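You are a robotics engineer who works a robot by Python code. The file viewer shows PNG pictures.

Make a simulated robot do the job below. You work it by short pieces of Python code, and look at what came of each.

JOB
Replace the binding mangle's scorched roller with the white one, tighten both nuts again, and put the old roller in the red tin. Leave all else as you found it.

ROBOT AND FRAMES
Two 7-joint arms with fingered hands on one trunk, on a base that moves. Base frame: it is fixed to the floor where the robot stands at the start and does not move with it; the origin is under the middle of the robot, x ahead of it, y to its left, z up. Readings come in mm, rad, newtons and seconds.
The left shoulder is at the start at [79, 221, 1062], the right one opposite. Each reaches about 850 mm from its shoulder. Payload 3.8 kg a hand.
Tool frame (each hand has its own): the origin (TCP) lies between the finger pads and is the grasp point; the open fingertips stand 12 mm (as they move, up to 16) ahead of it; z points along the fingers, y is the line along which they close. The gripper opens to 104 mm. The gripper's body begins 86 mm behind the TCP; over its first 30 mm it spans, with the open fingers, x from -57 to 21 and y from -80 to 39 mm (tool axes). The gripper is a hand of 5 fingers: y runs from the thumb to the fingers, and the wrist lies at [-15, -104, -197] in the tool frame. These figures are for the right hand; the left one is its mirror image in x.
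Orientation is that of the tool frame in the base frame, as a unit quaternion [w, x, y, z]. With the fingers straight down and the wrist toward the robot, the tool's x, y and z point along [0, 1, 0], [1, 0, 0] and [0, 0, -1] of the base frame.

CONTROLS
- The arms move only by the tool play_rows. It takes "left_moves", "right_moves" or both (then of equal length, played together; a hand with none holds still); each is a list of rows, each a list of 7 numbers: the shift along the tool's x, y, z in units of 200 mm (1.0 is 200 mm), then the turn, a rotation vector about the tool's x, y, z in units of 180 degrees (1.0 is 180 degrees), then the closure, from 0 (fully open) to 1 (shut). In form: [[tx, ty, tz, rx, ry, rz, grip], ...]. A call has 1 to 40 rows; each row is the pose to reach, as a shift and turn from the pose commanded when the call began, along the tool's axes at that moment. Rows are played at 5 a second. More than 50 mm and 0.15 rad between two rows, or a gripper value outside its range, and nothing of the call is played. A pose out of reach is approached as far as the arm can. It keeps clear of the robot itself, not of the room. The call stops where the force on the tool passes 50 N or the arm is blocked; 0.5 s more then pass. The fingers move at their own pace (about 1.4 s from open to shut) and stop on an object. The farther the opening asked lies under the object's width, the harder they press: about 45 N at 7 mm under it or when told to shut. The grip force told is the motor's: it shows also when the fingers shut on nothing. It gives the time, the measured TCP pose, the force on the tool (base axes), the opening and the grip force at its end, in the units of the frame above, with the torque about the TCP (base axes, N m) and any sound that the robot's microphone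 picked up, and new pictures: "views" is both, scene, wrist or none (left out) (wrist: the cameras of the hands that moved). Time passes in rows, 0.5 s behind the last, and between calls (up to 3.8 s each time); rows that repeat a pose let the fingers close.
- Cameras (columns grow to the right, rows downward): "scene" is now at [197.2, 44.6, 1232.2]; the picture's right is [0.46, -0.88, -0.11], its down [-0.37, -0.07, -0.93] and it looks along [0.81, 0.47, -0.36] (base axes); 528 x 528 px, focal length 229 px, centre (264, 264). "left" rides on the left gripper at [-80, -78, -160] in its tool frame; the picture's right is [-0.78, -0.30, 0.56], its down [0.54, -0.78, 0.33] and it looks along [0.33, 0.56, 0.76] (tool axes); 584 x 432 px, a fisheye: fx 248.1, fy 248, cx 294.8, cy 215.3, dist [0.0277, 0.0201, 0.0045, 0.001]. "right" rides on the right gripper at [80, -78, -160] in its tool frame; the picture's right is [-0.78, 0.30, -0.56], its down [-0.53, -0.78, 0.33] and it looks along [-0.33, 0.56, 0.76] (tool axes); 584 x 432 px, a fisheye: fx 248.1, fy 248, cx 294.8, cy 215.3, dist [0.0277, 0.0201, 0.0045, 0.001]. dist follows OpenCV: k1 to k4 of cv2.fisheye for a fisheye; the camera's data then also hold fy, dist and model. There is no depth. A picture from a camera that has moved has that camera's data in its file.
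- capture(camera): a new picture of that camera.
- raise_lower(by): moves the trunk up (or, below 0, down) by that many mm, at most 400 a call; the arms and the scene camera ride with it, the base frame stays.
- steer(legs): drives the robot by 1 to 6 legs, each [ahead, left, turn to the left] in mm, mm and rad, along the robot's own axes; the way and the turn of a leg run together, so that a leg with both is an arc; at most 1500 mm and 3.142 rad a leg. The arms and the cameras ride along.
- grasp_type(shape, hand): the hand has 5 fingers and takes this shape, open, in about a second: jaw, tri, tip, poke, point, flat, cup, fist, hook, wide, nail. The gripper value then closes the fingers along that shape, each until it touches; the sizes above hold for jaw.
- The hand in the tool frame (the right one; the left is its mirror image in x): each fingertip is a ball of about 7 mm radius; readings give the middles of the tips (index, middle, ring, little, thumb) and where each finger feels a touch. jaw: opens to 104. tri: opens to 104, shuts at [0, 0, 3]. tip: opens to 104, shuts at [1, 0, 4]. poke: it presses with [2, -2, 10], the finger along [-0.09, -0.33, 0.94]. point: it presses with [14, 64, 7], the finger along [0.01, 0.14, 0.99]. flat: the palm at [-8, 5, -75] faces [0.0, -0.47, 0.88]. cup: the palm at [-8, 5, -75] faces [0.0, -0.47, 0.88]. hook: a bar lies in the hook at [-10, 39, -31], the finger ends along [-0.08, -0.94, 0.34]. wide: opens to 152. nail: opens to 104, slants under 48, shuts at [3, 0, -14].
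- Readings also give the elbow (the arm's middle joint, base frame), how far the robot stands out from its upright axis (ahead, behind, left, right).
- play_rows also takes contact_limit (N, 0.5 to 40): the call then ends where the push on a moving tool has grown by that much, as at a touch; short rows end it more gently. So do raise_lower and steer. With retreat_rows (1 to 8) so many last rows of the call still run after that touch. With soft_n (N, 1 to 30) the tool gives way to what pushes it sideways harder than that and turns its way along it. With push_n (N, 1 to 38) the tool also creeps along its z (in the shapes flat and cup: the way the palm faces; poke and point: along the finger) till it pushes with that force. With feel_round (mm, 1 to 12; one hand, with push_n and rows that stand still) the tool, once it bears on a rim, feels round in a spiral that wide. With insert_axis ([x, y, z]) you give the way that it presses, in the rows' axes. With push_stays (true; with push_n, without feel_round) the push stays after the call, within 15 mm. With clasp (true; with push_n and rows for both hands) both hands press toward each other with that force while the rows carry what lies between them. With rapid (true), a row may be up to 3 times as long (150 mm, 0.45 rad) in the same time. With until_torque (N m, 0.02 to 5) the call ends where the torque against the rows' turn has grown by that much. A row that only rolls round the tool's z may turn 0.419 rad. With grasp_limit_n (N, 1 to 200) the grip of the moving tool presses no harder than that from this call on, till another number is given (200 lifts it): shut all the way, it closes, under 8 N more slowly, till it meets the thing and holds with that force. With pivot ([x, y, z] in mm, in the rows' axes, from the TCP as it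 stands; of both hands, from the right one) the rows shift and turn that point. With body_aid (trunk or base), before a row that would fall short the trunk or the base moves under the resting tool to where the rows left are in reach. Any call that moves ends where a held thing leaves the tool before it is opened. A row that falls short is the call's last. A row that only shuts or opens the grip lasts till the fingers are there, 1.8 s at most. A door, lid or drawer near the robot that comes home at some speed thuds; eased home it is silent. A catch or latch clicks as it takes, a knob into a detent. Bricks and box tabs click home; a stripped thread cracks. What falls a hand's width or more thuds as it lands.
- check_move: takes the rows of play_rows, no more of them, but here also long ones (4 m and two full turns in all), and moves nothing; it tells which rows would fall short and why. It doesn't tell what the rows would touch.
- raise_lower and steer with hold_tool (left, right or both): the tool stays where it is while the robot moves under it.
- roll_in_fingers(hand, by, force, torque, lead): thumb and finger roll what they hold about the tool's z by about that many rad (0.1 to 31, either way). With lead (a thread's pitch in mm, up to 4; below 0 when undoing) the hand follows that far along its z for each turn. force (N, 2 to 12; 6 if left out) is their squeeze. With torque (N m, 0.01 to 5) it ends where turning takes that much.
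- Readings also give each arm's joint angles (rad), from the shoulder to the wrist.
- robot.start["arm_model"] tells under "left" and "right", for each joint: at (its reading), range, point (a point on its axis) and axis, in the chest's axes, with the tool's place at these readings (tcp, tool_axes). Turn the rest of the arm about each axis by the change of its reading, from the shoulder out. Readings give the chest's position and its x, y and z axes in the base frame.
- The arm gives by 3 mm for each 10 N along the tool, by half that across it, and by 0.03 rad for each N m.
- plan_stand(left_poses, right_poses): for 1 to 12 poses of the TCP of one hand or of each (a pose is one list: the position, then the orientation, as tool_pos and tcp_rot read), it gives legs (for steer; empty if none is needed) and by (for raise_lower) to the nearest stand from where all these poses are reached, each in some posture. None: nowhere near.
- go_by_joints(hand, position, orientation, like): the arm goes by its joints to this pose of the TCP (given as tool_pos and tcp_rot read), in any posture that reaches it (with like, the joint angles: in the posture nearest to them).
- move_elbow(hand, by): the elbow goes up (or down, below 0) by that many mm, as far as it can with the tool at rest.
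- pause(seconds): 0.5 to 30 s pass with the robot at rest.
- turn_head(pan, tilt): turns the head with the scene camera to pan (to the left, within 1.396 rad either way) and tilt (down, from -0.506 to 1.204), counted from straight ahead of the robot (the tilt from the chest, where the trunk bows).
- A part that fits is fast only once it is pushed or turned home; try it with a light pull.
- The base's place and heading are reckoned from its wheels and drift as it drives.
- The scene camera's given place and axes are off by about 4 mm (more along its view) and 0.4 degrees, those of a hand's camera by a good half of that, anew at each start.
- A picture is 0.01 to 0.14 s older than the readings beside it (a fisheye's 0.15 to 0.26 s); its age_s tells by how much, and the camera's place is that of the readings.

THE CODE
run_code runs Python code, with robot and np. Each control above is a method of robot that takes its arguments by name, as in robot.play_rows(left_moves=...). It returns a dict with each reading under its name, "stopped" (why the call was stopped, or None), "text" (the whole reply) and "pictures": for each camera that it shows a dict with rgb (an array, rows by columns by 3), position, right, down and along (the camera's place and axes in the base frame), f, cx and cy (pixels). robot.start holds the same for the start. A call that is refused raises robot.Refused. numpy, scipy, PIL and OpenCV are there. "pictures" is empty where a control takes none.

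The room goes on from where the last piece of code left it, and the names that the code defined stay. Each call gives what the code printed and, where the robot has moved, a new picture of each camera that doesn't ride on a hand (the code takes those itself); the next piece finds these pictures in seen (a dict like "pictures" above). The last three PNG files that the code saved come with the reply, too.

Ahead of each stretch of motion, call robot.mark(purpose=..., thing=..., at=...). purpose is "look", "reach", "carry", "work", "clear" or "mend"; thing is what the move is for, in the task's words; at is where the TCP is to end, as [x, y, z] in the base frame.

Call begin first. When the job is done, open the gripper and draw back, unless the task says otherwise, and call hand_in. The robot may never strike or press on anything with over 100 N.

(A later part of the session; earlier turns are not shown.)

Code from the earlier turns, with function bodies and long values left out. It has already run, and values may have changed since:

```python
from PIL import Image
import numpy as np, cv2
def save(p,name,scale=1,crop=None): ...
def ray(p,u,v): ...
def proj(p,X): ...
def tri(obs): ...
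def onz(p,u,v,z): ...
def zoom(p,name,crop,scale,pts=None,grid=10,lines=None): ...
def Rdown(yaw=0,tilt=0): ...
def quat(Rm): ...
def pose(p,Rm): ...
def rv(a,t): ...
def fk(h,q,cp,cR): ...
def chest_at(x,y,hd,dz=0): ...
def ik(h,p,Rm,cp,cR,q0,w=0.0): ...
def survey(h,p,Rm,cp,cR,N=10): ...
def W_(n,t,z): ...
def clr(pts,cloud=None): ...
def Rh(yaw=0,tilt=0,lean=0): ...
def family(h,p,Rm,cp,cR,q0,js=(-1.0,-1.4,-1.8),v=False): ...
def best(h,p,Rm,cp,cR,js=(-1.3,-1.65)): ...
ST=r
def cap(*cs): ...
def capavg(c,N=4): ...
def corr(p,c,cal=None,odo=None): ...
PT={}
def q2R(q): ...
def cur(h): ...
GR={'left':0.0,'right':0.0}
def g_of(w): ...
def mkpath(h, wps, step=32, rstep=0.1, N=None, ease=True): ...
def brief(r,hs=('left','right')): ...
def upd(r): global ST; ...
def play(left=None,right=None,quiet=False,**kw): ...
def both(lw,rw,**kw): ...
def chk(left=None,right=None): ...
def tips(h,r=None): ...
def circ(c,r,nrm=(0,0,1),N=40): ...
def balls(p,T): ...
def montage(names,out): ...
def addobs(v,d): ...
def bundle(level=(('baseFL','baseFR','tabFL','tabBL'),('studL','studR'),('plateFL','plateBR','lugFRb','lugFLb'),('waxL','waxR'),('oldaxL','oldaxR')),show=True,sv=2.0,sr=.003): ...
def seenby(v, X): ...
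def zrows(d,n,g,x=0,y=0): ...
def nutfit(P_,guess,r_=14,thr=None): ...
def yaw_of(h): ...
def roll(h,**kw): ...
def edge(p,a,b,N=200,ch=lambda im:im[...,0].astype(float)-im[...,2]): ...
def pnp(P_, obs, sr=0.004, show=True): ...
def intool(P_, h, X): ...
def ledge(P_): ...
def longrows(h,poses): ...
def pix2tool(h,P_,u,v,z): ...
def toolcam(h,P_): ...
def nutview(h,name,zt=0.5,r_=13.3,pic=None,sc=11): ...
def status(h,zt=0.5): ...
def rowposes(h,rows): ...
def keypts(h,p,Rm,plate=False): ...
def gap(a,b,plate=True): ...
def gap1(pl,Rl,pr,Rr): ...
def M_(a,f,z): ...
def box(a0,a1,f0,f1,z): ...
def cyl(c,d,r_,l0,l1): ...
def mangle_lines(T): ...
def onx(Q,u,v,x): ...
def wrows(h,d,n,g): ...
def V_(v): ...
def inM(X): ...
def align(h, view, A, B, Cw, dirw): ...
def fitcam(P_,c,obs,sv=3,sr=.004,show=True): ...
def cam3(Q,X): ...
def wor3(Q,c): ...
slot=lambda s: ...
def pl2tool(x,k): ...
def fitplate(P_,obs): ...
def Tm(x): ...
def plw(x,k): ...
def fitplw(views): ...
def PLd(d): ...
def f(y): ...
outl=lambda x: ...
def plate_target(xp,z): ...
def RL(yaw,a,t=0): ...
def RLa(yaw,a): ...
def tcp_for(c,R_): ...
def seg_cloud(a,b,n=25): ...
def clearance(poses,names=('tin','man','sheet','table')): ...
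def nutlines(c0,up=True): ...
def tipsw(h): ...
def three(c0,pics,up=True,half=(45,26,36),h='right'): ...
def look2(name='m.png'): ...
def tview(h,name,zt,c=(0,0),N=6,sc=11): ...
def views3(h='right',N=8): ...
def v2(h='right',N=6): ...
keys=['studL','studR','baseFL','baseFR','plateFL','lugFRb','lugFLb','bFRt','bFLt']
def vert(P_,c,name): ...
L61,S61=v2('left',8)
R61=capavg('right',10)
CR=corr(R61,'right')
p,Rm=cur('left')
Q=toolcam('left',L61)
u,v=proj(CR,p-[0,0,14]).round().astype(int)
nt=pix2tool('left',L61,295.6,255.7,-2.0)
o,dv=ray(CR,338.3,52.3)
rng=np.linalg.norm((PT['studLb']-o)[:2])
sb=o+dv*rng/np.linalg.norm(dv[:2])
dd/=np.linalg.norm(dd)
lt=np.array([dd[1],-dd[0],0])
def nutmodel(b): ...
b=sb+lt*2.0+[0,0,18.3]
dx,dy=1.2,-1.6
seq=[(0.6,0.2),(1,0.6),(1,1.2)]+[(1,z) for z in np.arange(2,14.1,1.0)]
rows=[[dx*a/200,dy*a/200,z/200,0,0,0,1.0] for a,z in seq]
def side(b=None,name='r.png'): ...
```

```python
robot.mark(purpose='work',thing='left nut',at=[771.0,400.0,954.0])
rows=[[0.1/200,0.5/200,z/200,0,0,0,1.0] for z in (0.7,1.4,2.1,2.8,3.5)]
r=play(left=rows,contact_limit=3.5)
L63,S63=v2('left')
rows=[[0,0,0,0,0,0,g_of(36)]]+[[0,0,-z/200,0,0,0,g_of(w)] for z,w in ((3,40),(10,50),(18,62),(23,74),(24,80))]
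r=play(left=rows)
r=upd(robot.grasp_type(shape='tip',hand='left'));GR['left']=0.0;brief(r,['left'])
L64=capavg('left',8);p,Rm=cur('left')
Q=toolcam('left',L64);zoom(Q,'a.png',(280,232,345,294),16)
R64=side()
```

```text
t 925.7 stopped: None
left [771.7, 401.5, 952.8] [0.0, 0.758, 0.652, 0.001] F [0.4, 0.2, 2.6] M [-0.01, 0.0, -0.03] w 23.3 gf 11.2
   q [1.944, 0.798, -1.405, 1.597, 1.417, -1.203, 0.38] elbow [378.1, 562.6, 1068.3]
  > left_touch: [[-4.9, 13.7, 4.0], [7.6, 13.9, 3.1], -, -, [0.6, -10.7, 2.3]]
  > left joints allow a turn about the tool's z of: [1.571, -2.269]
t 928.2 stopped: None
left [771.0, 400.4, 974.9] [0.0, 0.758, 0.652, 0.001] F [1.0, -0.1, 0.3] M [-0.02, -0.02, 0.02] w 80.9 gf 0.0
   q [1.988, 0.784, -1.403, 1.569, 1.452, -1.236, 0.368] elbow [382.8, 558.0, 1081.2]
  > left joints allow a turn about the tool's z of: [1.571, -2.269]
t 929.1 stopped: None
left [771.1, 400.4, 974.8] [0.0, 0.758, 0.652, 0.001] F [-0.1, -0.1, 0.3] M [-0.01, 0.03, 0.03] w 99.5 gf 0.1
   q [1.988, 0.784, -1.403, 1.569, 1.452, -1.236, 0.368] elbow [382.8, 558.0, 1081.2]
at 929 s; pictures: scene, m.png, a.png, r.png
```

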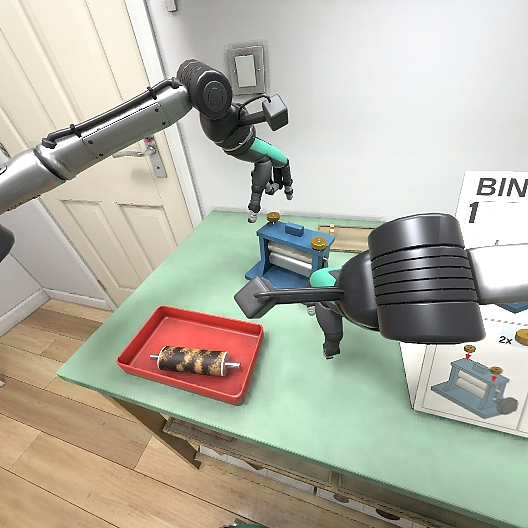

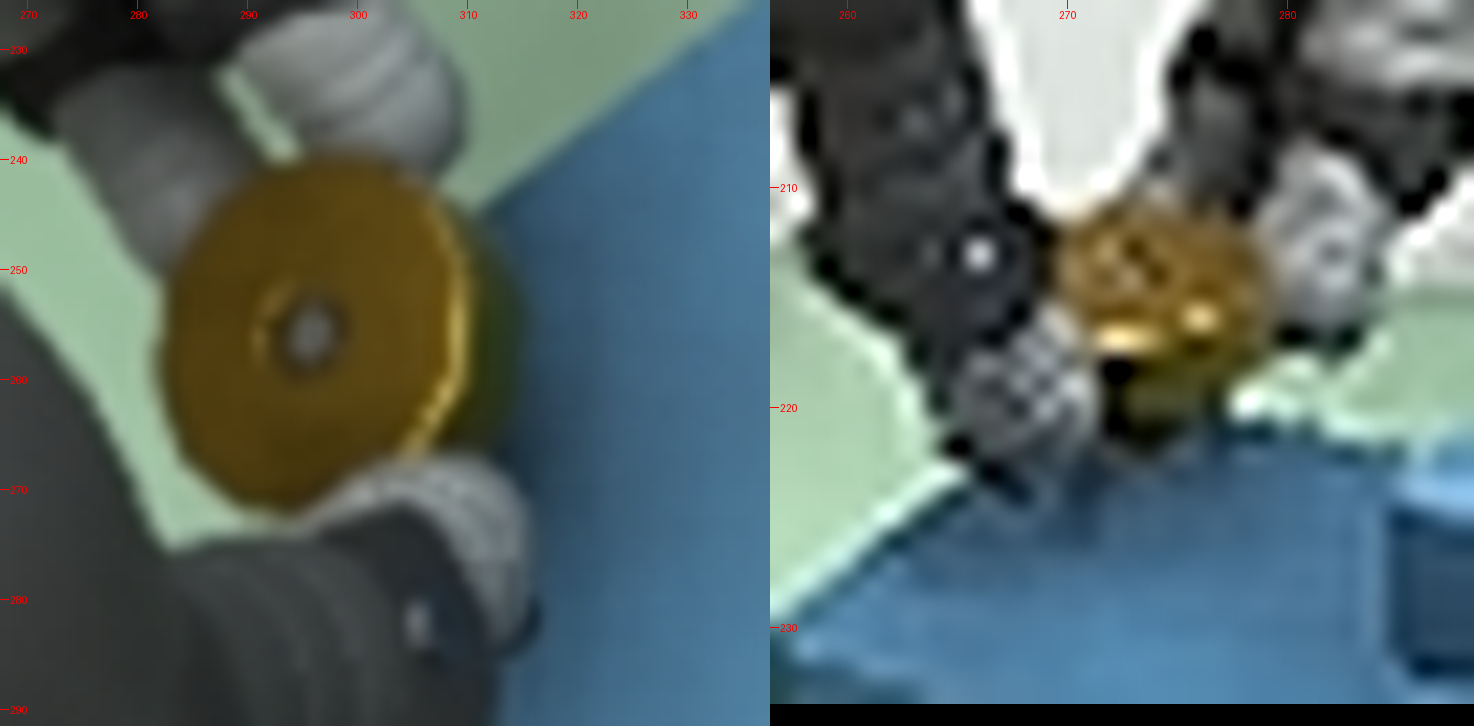

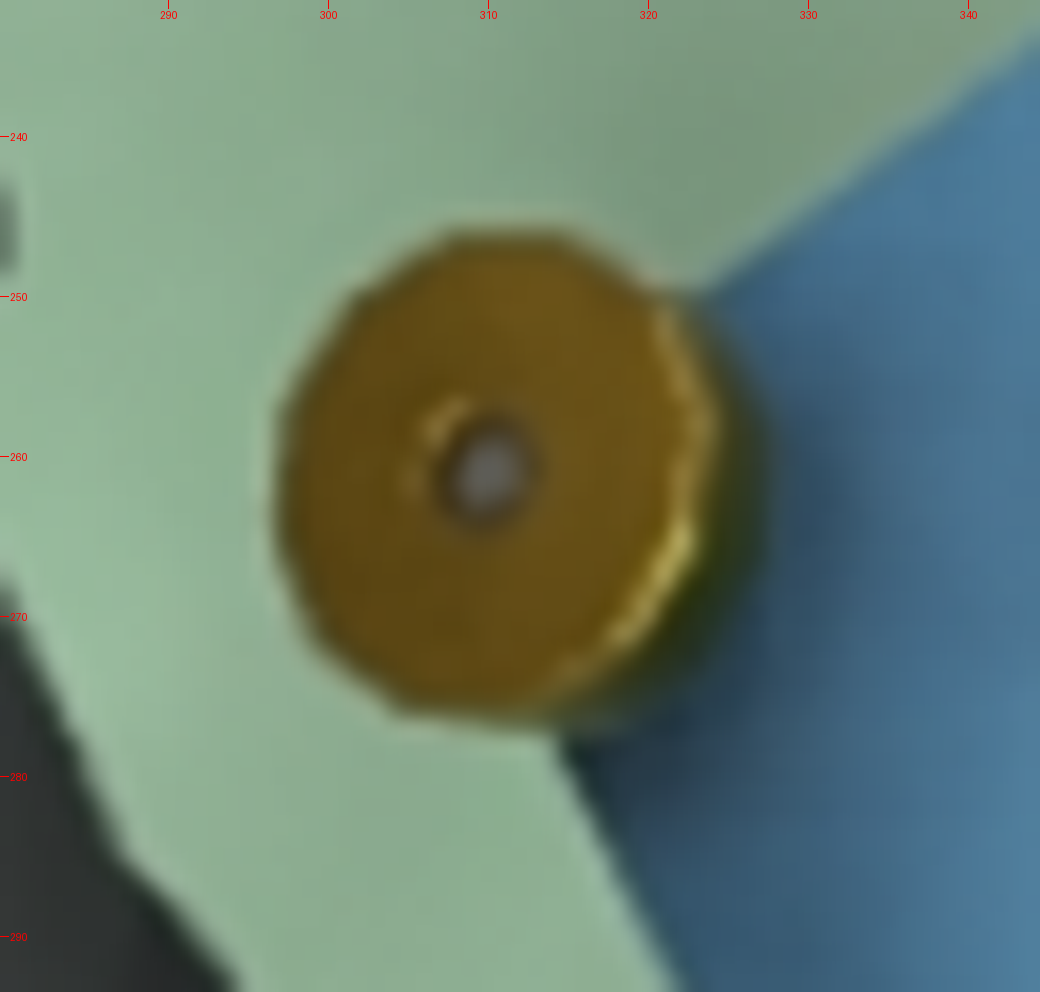

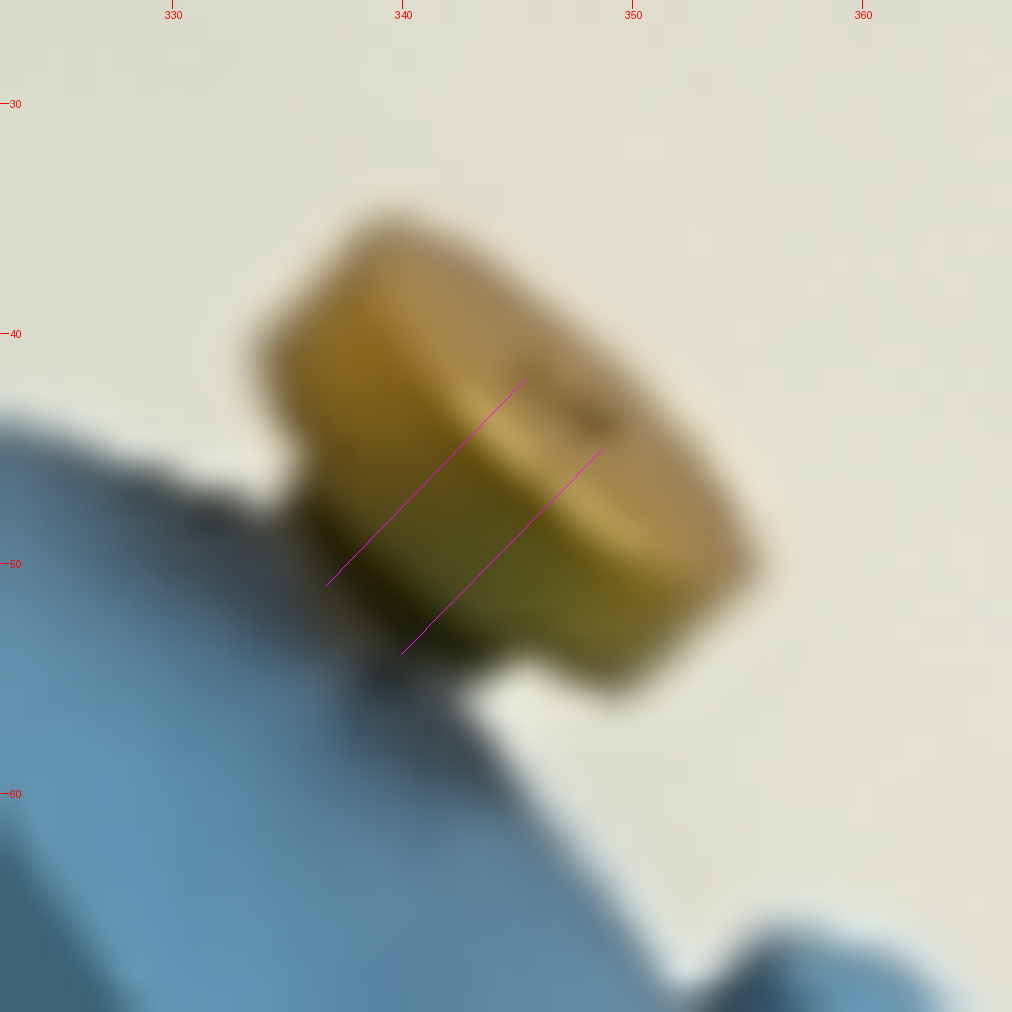

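```python
t=pix2tool('left',L64,309.9,261.0,21.3);print(t)
d=t-np.array([0.3,-0.6,-0.6]);print(d)
robot.mark(purpose='work',thing='left nut',at=[float(x) for x in p+Rm@d])
seq=[(0.2,0.0,70),(0.5,0.08,50),(0.8,0.25,40),(1,0.5,36),(1,0.75,34),(1,0.93,34),(1,1,34),(1,1,34)]
rows=[[d[0]*a/200,d[1]*a/200,d[2]*b/200,0,0,0,g_of(w)] for a,b,w in seq]
r=play(left=rows,contact_limit=4,grasp_limit_n=200)
print(ST['left_fingertips'])
P=tview('left','n.png',-0.6,(0.3,-0.6));R65=side()
```

```text
[ 0.9  1.9 21.3]
[ 0.6  2.5 21.9]
t 931.9 stopped: None
left [773.2, 401.4, 953.8] [0.0, 0.758, 0.652, 0.001] F [-0.1, 0.6, 0.5] M [-0.03, 0.02, 0.03] w 33.6 gf 0.0
   q [1.948, 0.792, -1.414, 1.585, 1.422, -1.197, 0.377] elbow [378.8, 561.0, 1073.0]
  > left joints allow a turn about the tool's z of: [1.571, -2.269]
[[0.1, 24.4, 4.0], [9.6, -4.8, -47.1], [25.3, -7.6, -55.5], [36.5, -8.3, -61.7], [0.5, -24.4, 3.1]]
at 932 s; pictures: scene, n.png, r.png
```

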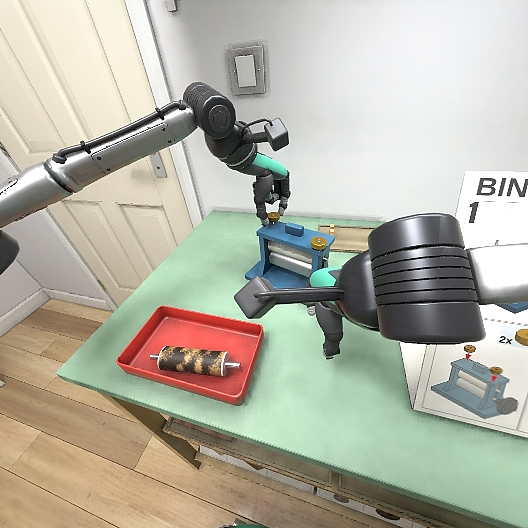

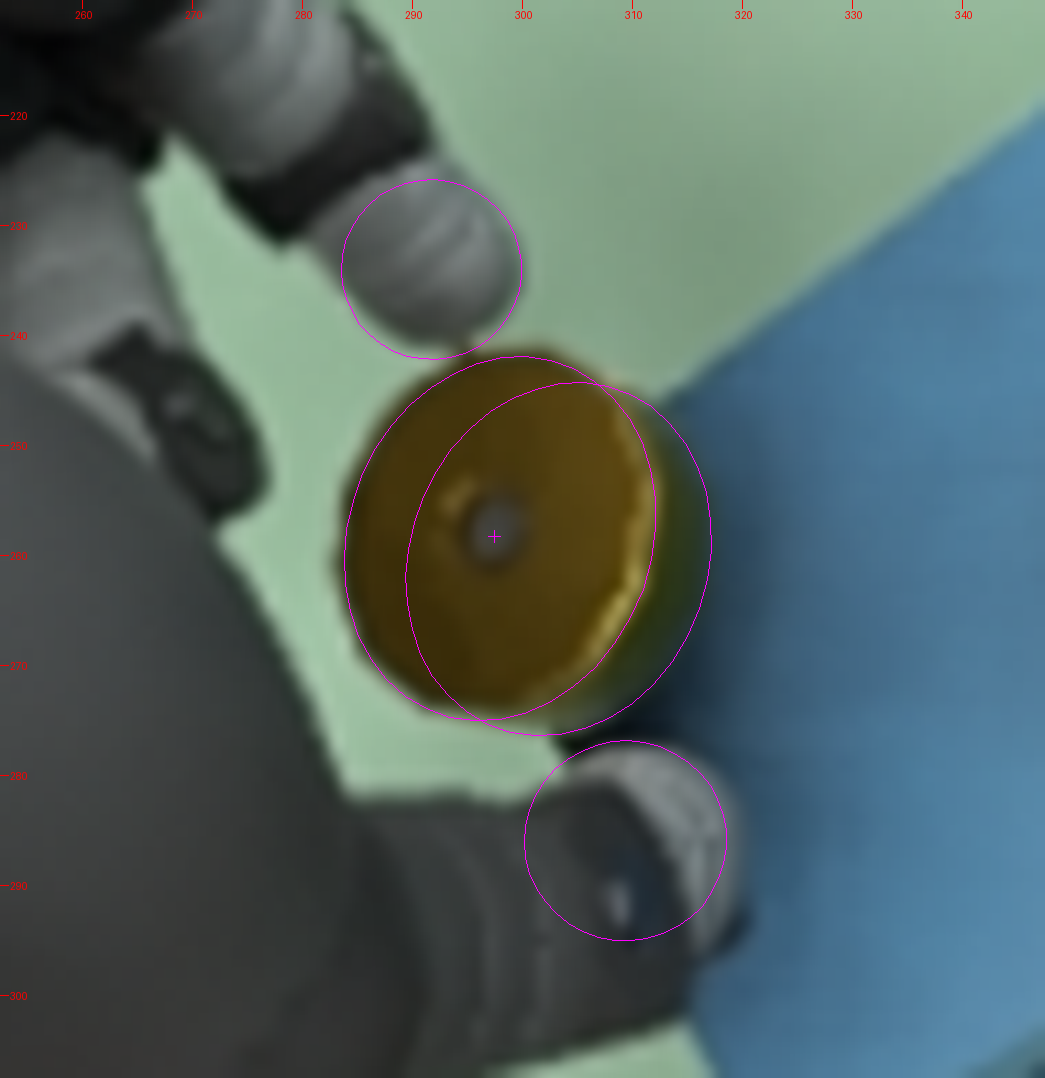

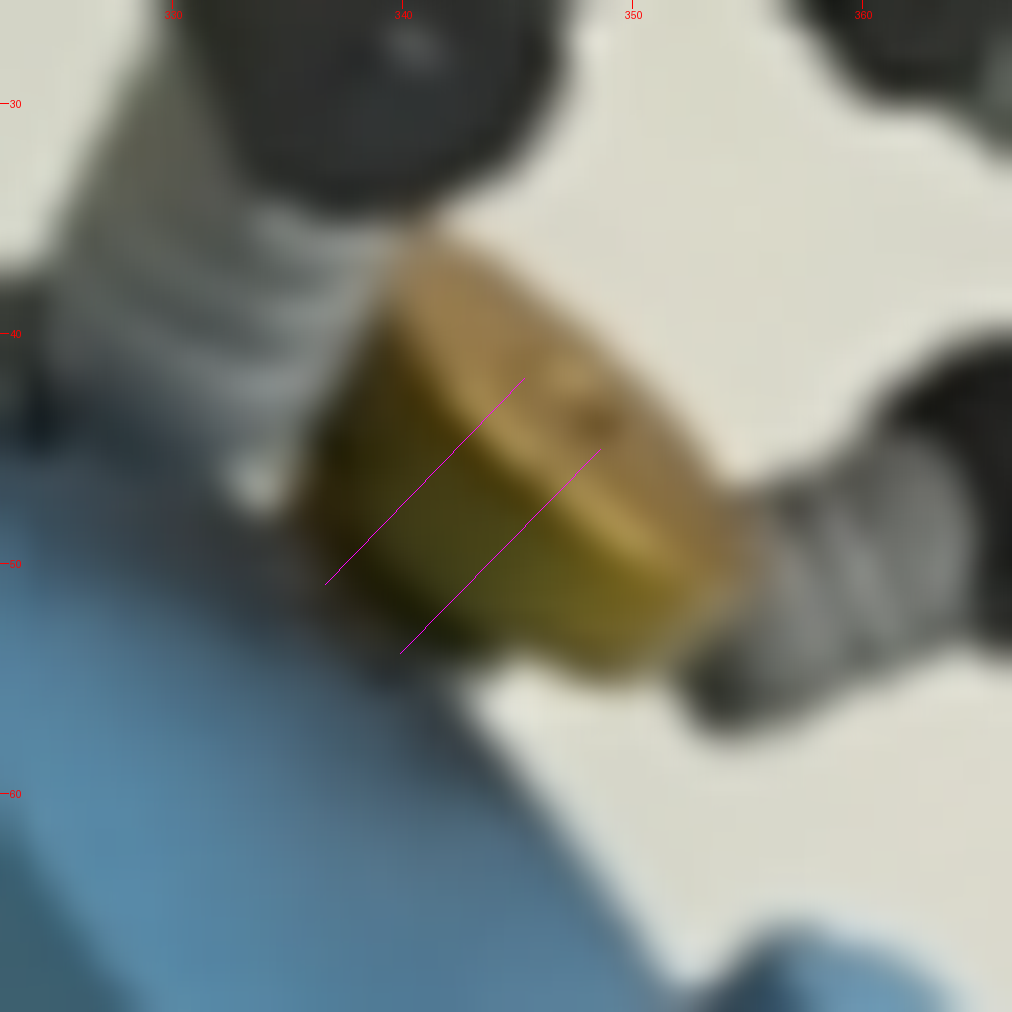

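```python
robot.mark(purpose='work',thing='left nut',at=[773.0,401.0,950.0])
r=roll('left',by=31,force=7,lead=0.95)
P=tview('left','n.png',-0.6,(0.3,-0.6));R66=side()
```

```text
t 993.4 stopped: None
left [773.3, 401.9, 952.2] [0.0, 0.758, 0.652, 0.001] F [0.5, 0.4, 0.8] M [0.03, -0.01, 0.01] w 22.5 gf 0.0
   q [1.944, 0.794, -1.414, 1.588, 1.419, -1.194, 0.377] elbow [380.7, 562.6, 1071.2]
  > left_mean force: [-0.07, -0.12, 0.03]
  > right_mean force: [0.04, -0.1, -0.29]
  > fingers rolled: 21.136
  > strokes: 30
   yaw -0.15 wall 106.1
at 993 s; pictures: scene, n.png, r.png
```

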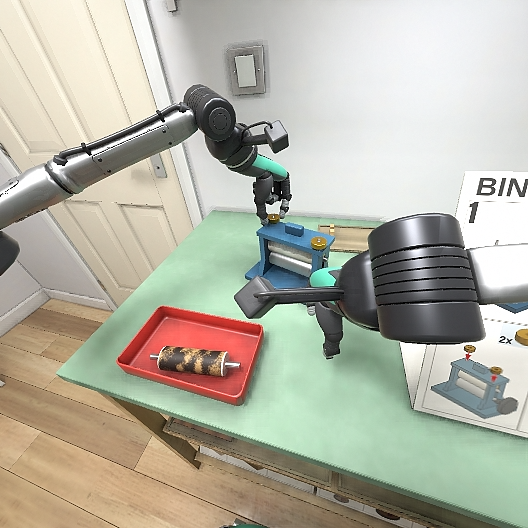

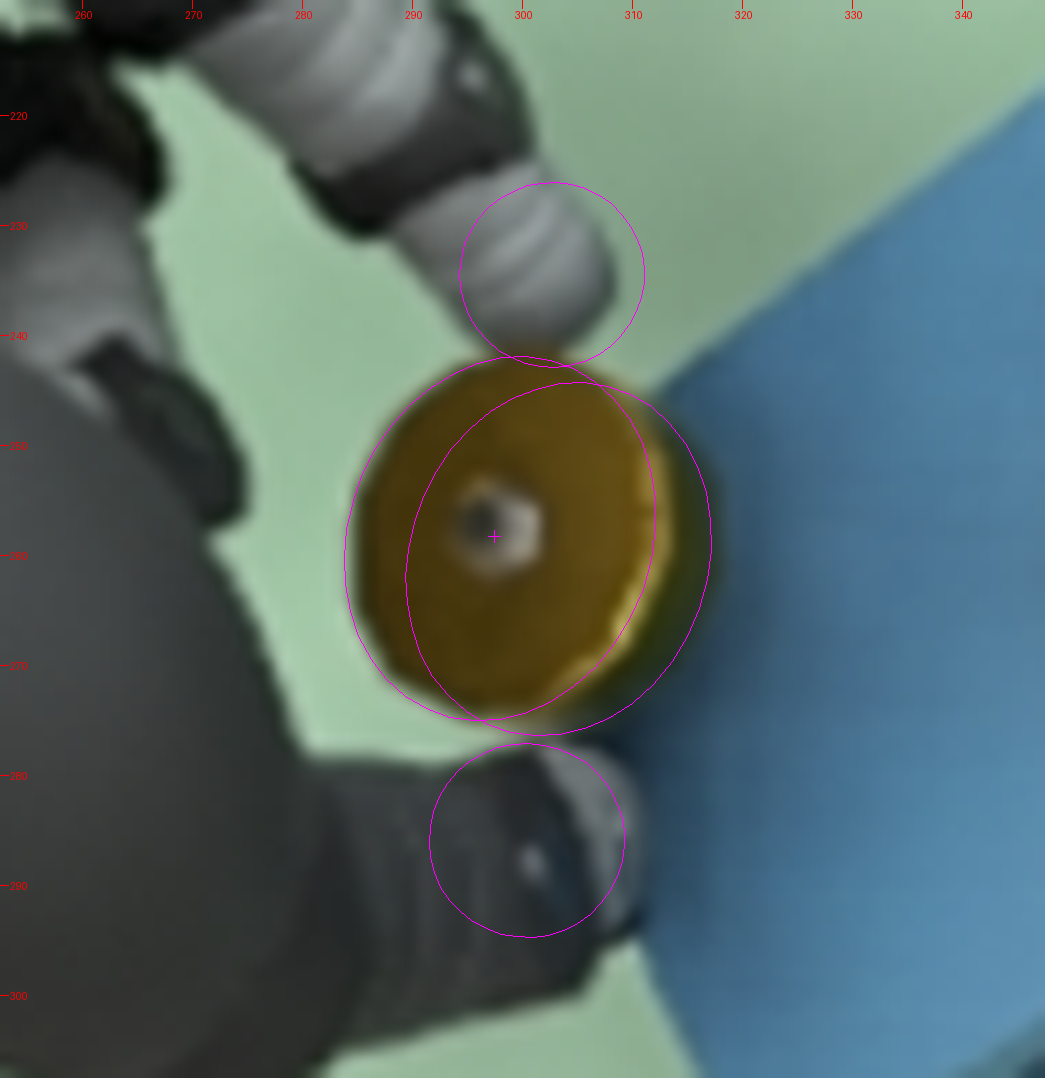

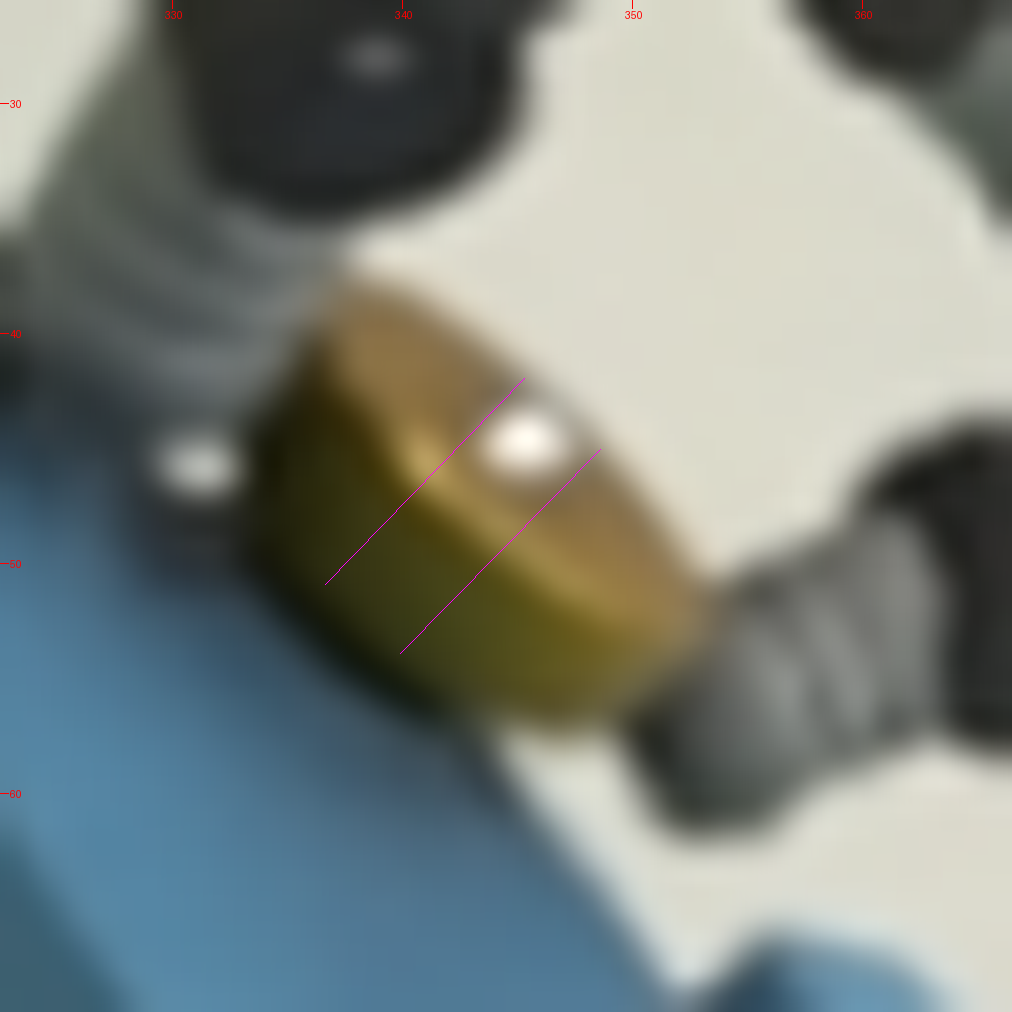

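```python
print(ST['left_fingertips'])
r=roll('left',by=12,force=10,lead=0.6)
P=tview('left','n.png',-0.6,(0.3,-0.6));R67=side()
print(ST['left_fingertips'])
```

```text
[[-8.9, 18.6, 4.9], [8.2, -4.2, -51.3], [25.4, -6.7, -58.5], [36.7, -7.0, -63.9], [8.7, -20.3, 4.7]]
t 1087.4 stopped: it turns too hard, or the strokes slip, at about 0.41 N m
left [733.9, 422.9, 944.9] [-0.019, 0.26, 0.965, -0.032] F [-0.9, -0.5, 3.1] M [-0.04, 0.02, -0.03] w 32.6 gf 0.1
   q [1.721, 0.572, -1.114, 1.613, 0.85, -2.009, 1.475] elbow [428.9, 522.6, 1025.8]
  > left_mean force: [-0.29, 1.72, 1.37]
  > left_touch: [-, -, -, -, [-3.2, -23.4, 9.1]]
  > right_mean force: [0.02, -0.03, -0.05]
  > fingers rolled: 7.487
  > strokes: 13
  > stopped: it turns too hard, or the strokes slip, at about 0.41 N m
   yaw 1.045 wall 192.5
[[-0.1, 25.1, 3.8], [9.4, -4.0, -47.5], [25.3, -7.5, -55.3], [35.9, -7.9, -62.2], [0.2, -24.7, 2.7]]
at 1087 s; pictures: scene, n.png, r.png
```

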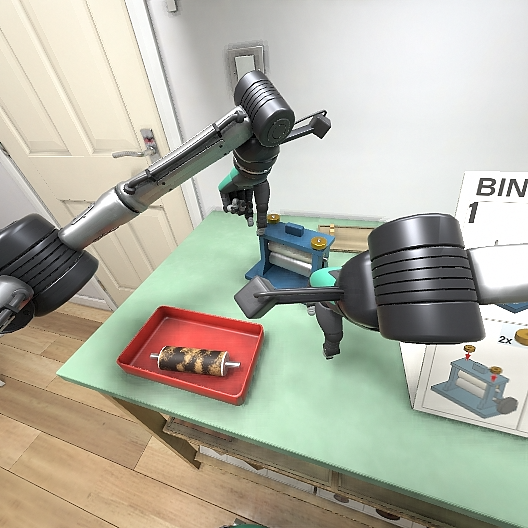

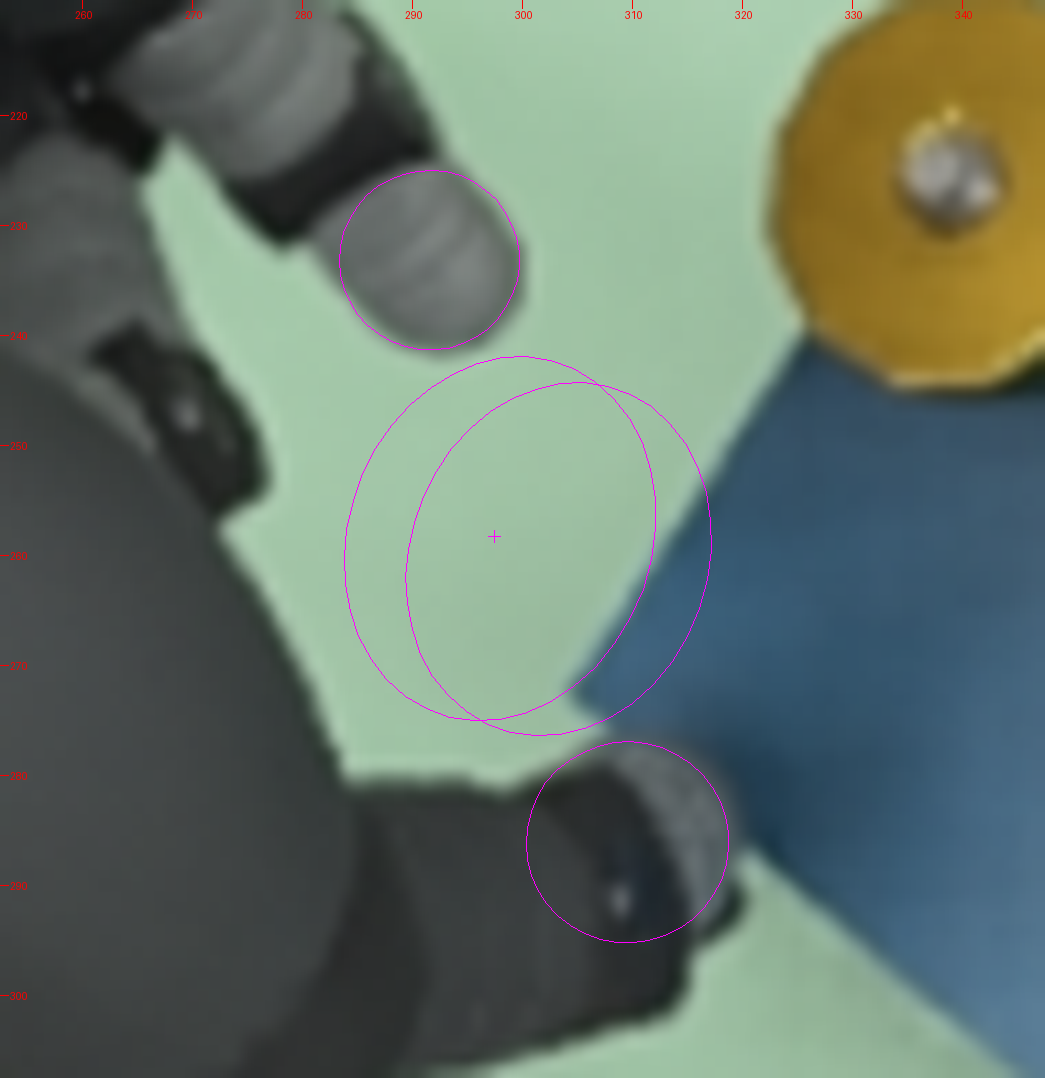

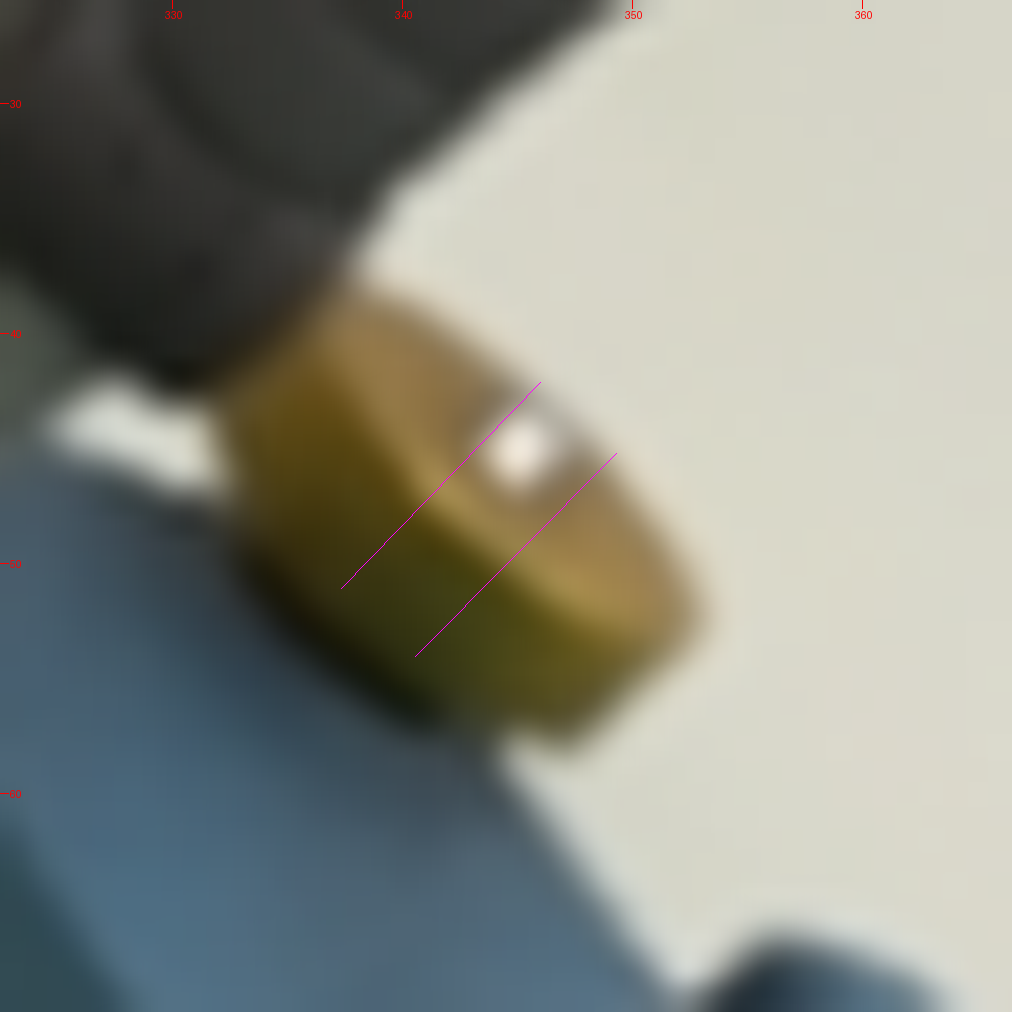

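```python
GR['left']=g_of(33)
print(robot.check_move(left_moves=[[0,0,0,0,0,0,GR['left']]])['text'])
print([np.round(x,1) for x in tipsw('left')])
S68=capavg('scene',8);CS=corr(S68,'scene')
zoom(CS,'s.png',(230,195,350,315),9,pts=[PT[k] for k in keys])
L68=capavg('left',4);Image.fromarray(L68['rgb']).resize((1168,864),Image.LANCZOS).save('l.png')
print(ST['left_joint angles'],ST['chest position'],ST['robot x, y, heading'])
```

```text
every row is in reach
left fingertips at the last pose, as now bent (base frame): [[747.0, 444.0, 938.0], [727.0, 425.0, 991.0], [712.0, 431.0, 1000.0], [703.0, 436.0, 1007.0], [722.0, 400.0, 943.0]]
[array([746.3, 444.3, 939.3]), array([721.2, 401.5, 944. ])]
[1.721, 0.572, -1.114, 1.613, 0.85, -2.009, 1.475] [248.3, 92.6, 1055.2] [200.0, 76.1, 0.299]
at 1087 s; pictures: scene, s.png, l.png
```

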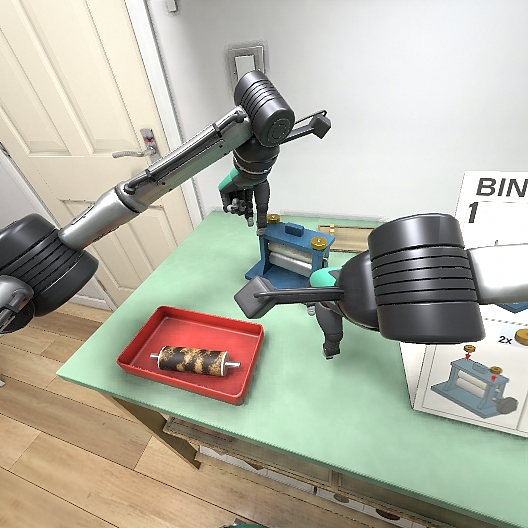

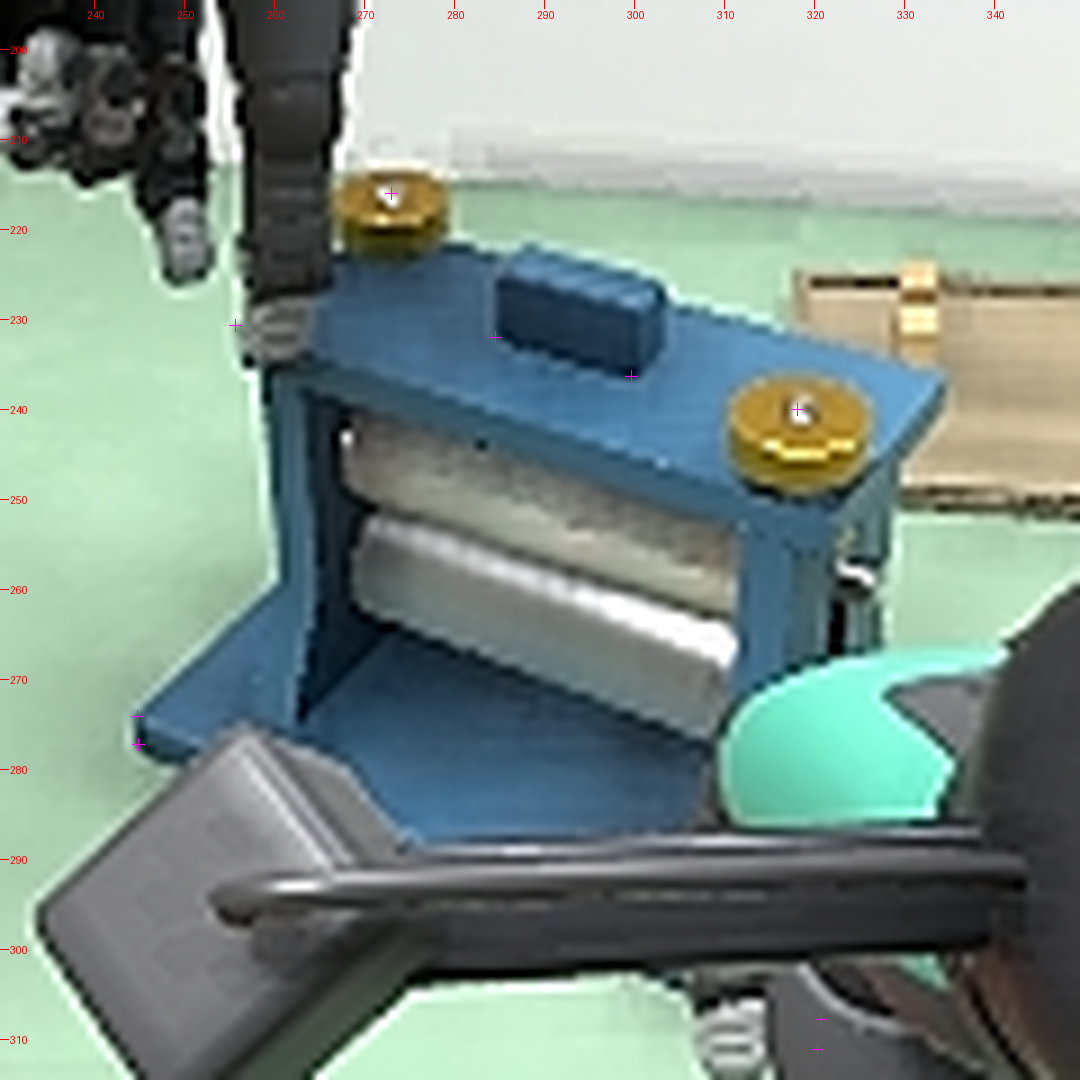

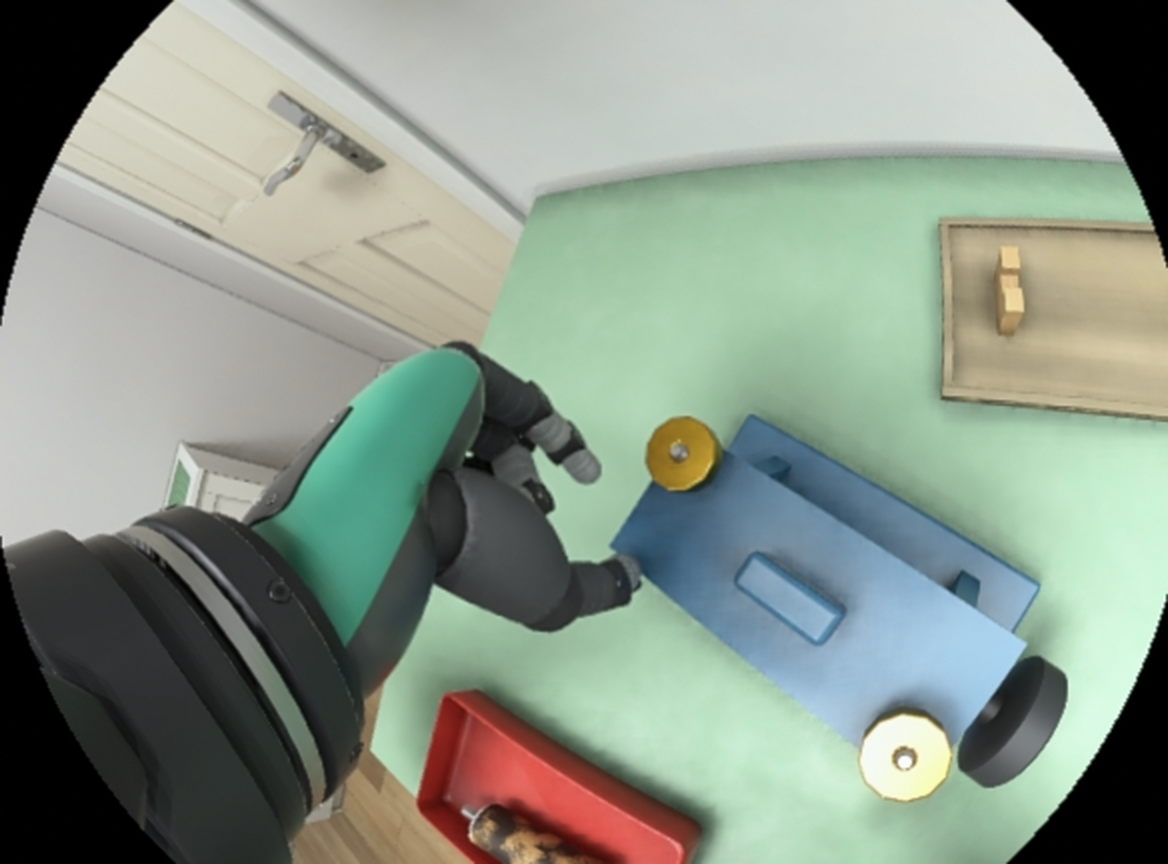

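```python
p,Rm=cur('left')
RT=Rh(0.35);HV=np.array([772.8,400.8,976.0])
robot.mark(purpose='mend',thing='left nut',at=[772.8,400.8,950.0])
wps=[(p+[-1,0,14],Rh(0.98),g_of(38)),(np.array([745,416,976.]),Rh(0.75),g_of(55)),(HV,RT,g_of(85))]
rows=mkpath('left',wps,step=9,rstep=0.10);print(len(rows));print(gap(rows,None,plate=False));chk(left=rows)
r=play(left=rows+[rows[-1]])
r=upd(robot.grasp_type(shape='tri',hand='left'));GR['left']=0.0;brief(r,['left'])
L69=capavg('left',8);p,Rm=cur('left')
Q=toolcam('left',L69);zoom(Q,'a.png',(280,232,345,294),16)
print(intool(corr(L69,'left'),'left',p).round(1))
```

```text
12
[100, 101, 102, 105, 108, 110, 111, 112, 114, 115, 116, 117]
every row is in reach
left fingertips at the last pose, as now bent (base frame): [[797.0, 409.0, 971.0], [767.0, 407.0, 1022.0], [758.0, 421.0, 1030.0], [754.0, 431.0, 1037.0], [750.0, 391.0, 972.0]]
t 1090.5 stopped: None
left [774.5, 399.7, 974.2] [-0.002, 0.572, 0.82, 0.002] F [0.0, 0.7, -0.1] M [0.04, 0.0, 0.0] w 87.5 gf 0.2
   q [1.812, 0.656, -1.175, 1.616, 1.028, -1.571, 0.901] elbow [409.8, 538.4, 1049.8]
  > left joints allow a turn about the tool's z of: [1.92, -1.745]
t 1091.4 stopped: None
left [774.5, 399.6, 974.3] [-0.002, 0.572, 0.82, 0.002] F [0.0, -0.9, -0.3] M [0.05, 0.0, -0.02] w 96.7 gf 0.1
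   q [1.812, 0.656, -1.175, 1.618, 1.028, -1.571, 0.901] elbow [409.8, 538.4, 1049.8]
[ 0.2 -1.7  0.9]
at 1093 s; pictures: scene, a.png
```

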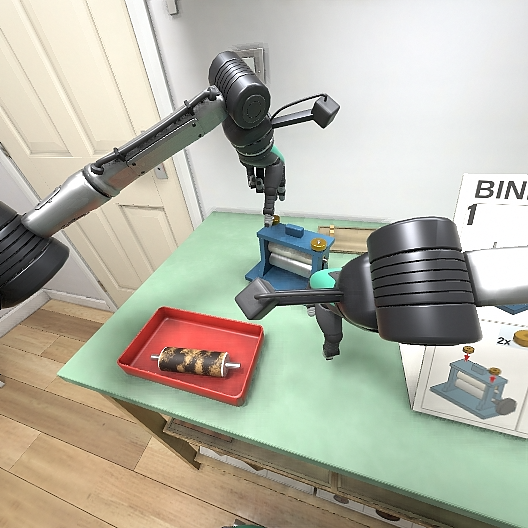

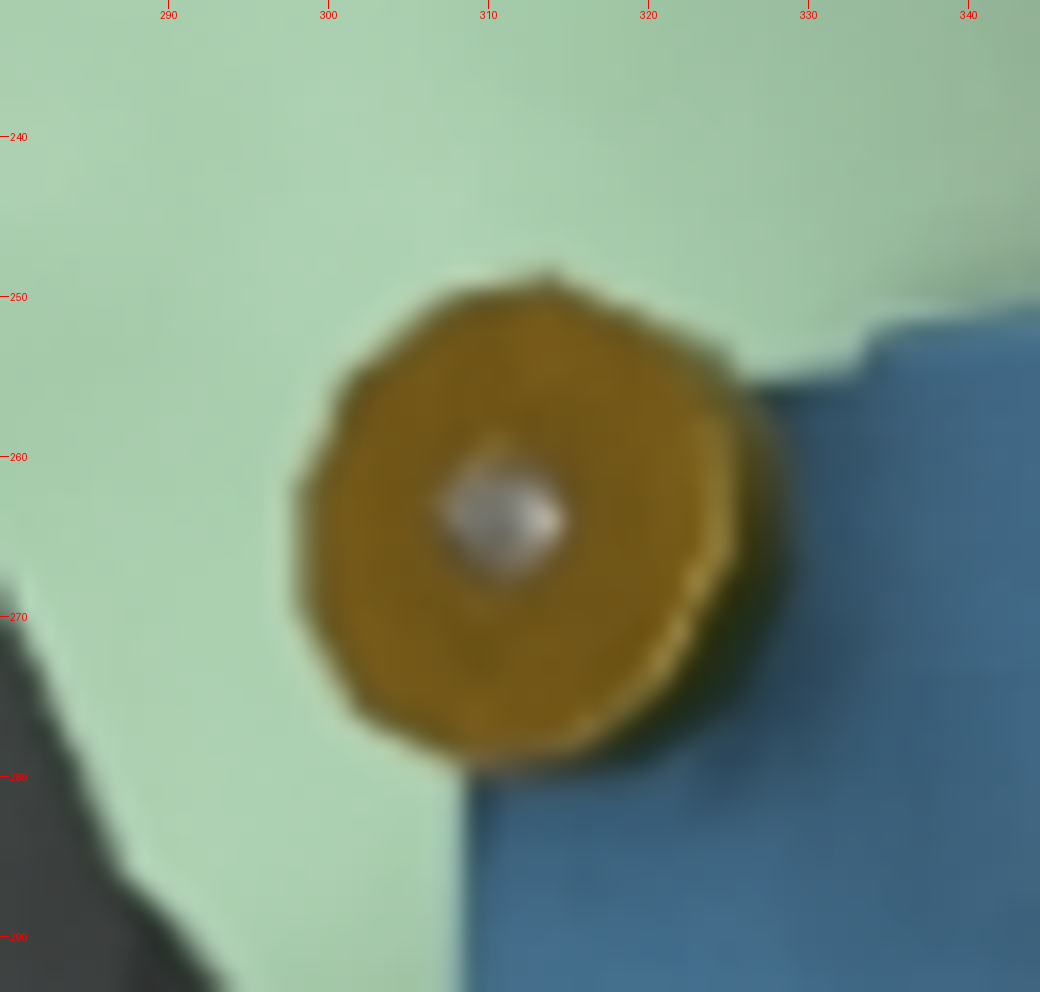

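```python
t=pix2tool('left',L69,311.7,264.2,24.3);print(t)
d=t-np.array([0.5,1.3,0.0]);print(d)
robot.mark(purpose='work',thing='left nut',at=[float(x) for x in p+Rm@d+[0,0,-1]])
seq=[(0.2,0.0,70),(0.5,2,50),(0.8,6,42),(1,11,38),(1,16,36),(1,20,36),(1,22.5,36),(1,23.5,36),(1,24.3,36),(1,25.1,36),(1,25.9,36),(1,26.7,36),(1,27.5,36)]
rows=[[d[0]*a/200,d[1]*a/200,z/200,0,0,0,g_of(w)] for a,z,w in seq]
r=play(left=rows,contact_limit=3.5)
print(ST['left_fingertips'],r.get('left_touch'))
P=tview('left','n.png',-1.0,(0.5,1.3));R70=side()
```

```text
[ 1.7 -0.3 24.3]
[ 1.2 -1.6 24.3]
t 1096.6 stopped: stopped in row 13 (left hand): the force on the tool changed by as much as was asked; the commanded pose now lies on the row's line, as far along as the tool got
left [773.4, 399.2, 949.8] [-0.002, 0.572, 0.82, 0.001] F [-0.8, -0.4, 1.4] M [-0.03, 0.07, -0.04] w 37.6 gf 0.2
   q [1.763, 0.677, -1.185, 1.651, 0.998, -1.538, 0.922] elbow [407.3, 543.7, 1037.0]
  > left_touch: [-, -, -, -, [-3.5, -29.9, 12.3]]
  > left joints allow a turn about the tool's z of: [2.094, -1.92]
  > stopped in row 13 (left hand): the force on the tool changed by as much as was asked; the commanded pose now lies on the row's line, as far along as the tool got
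[[-9.1, 24.7, 4.0], [9.4, 26.0, 2.7], [25.3, -7.5, -55.3], [35.9, -7.9, -62.2], [-0.3, -26.2, 3.2]] [None, None, None, None, [-3.5, -29.9, 12.3]]
at 1097 s; pictures: scene, n.png, r.png
```

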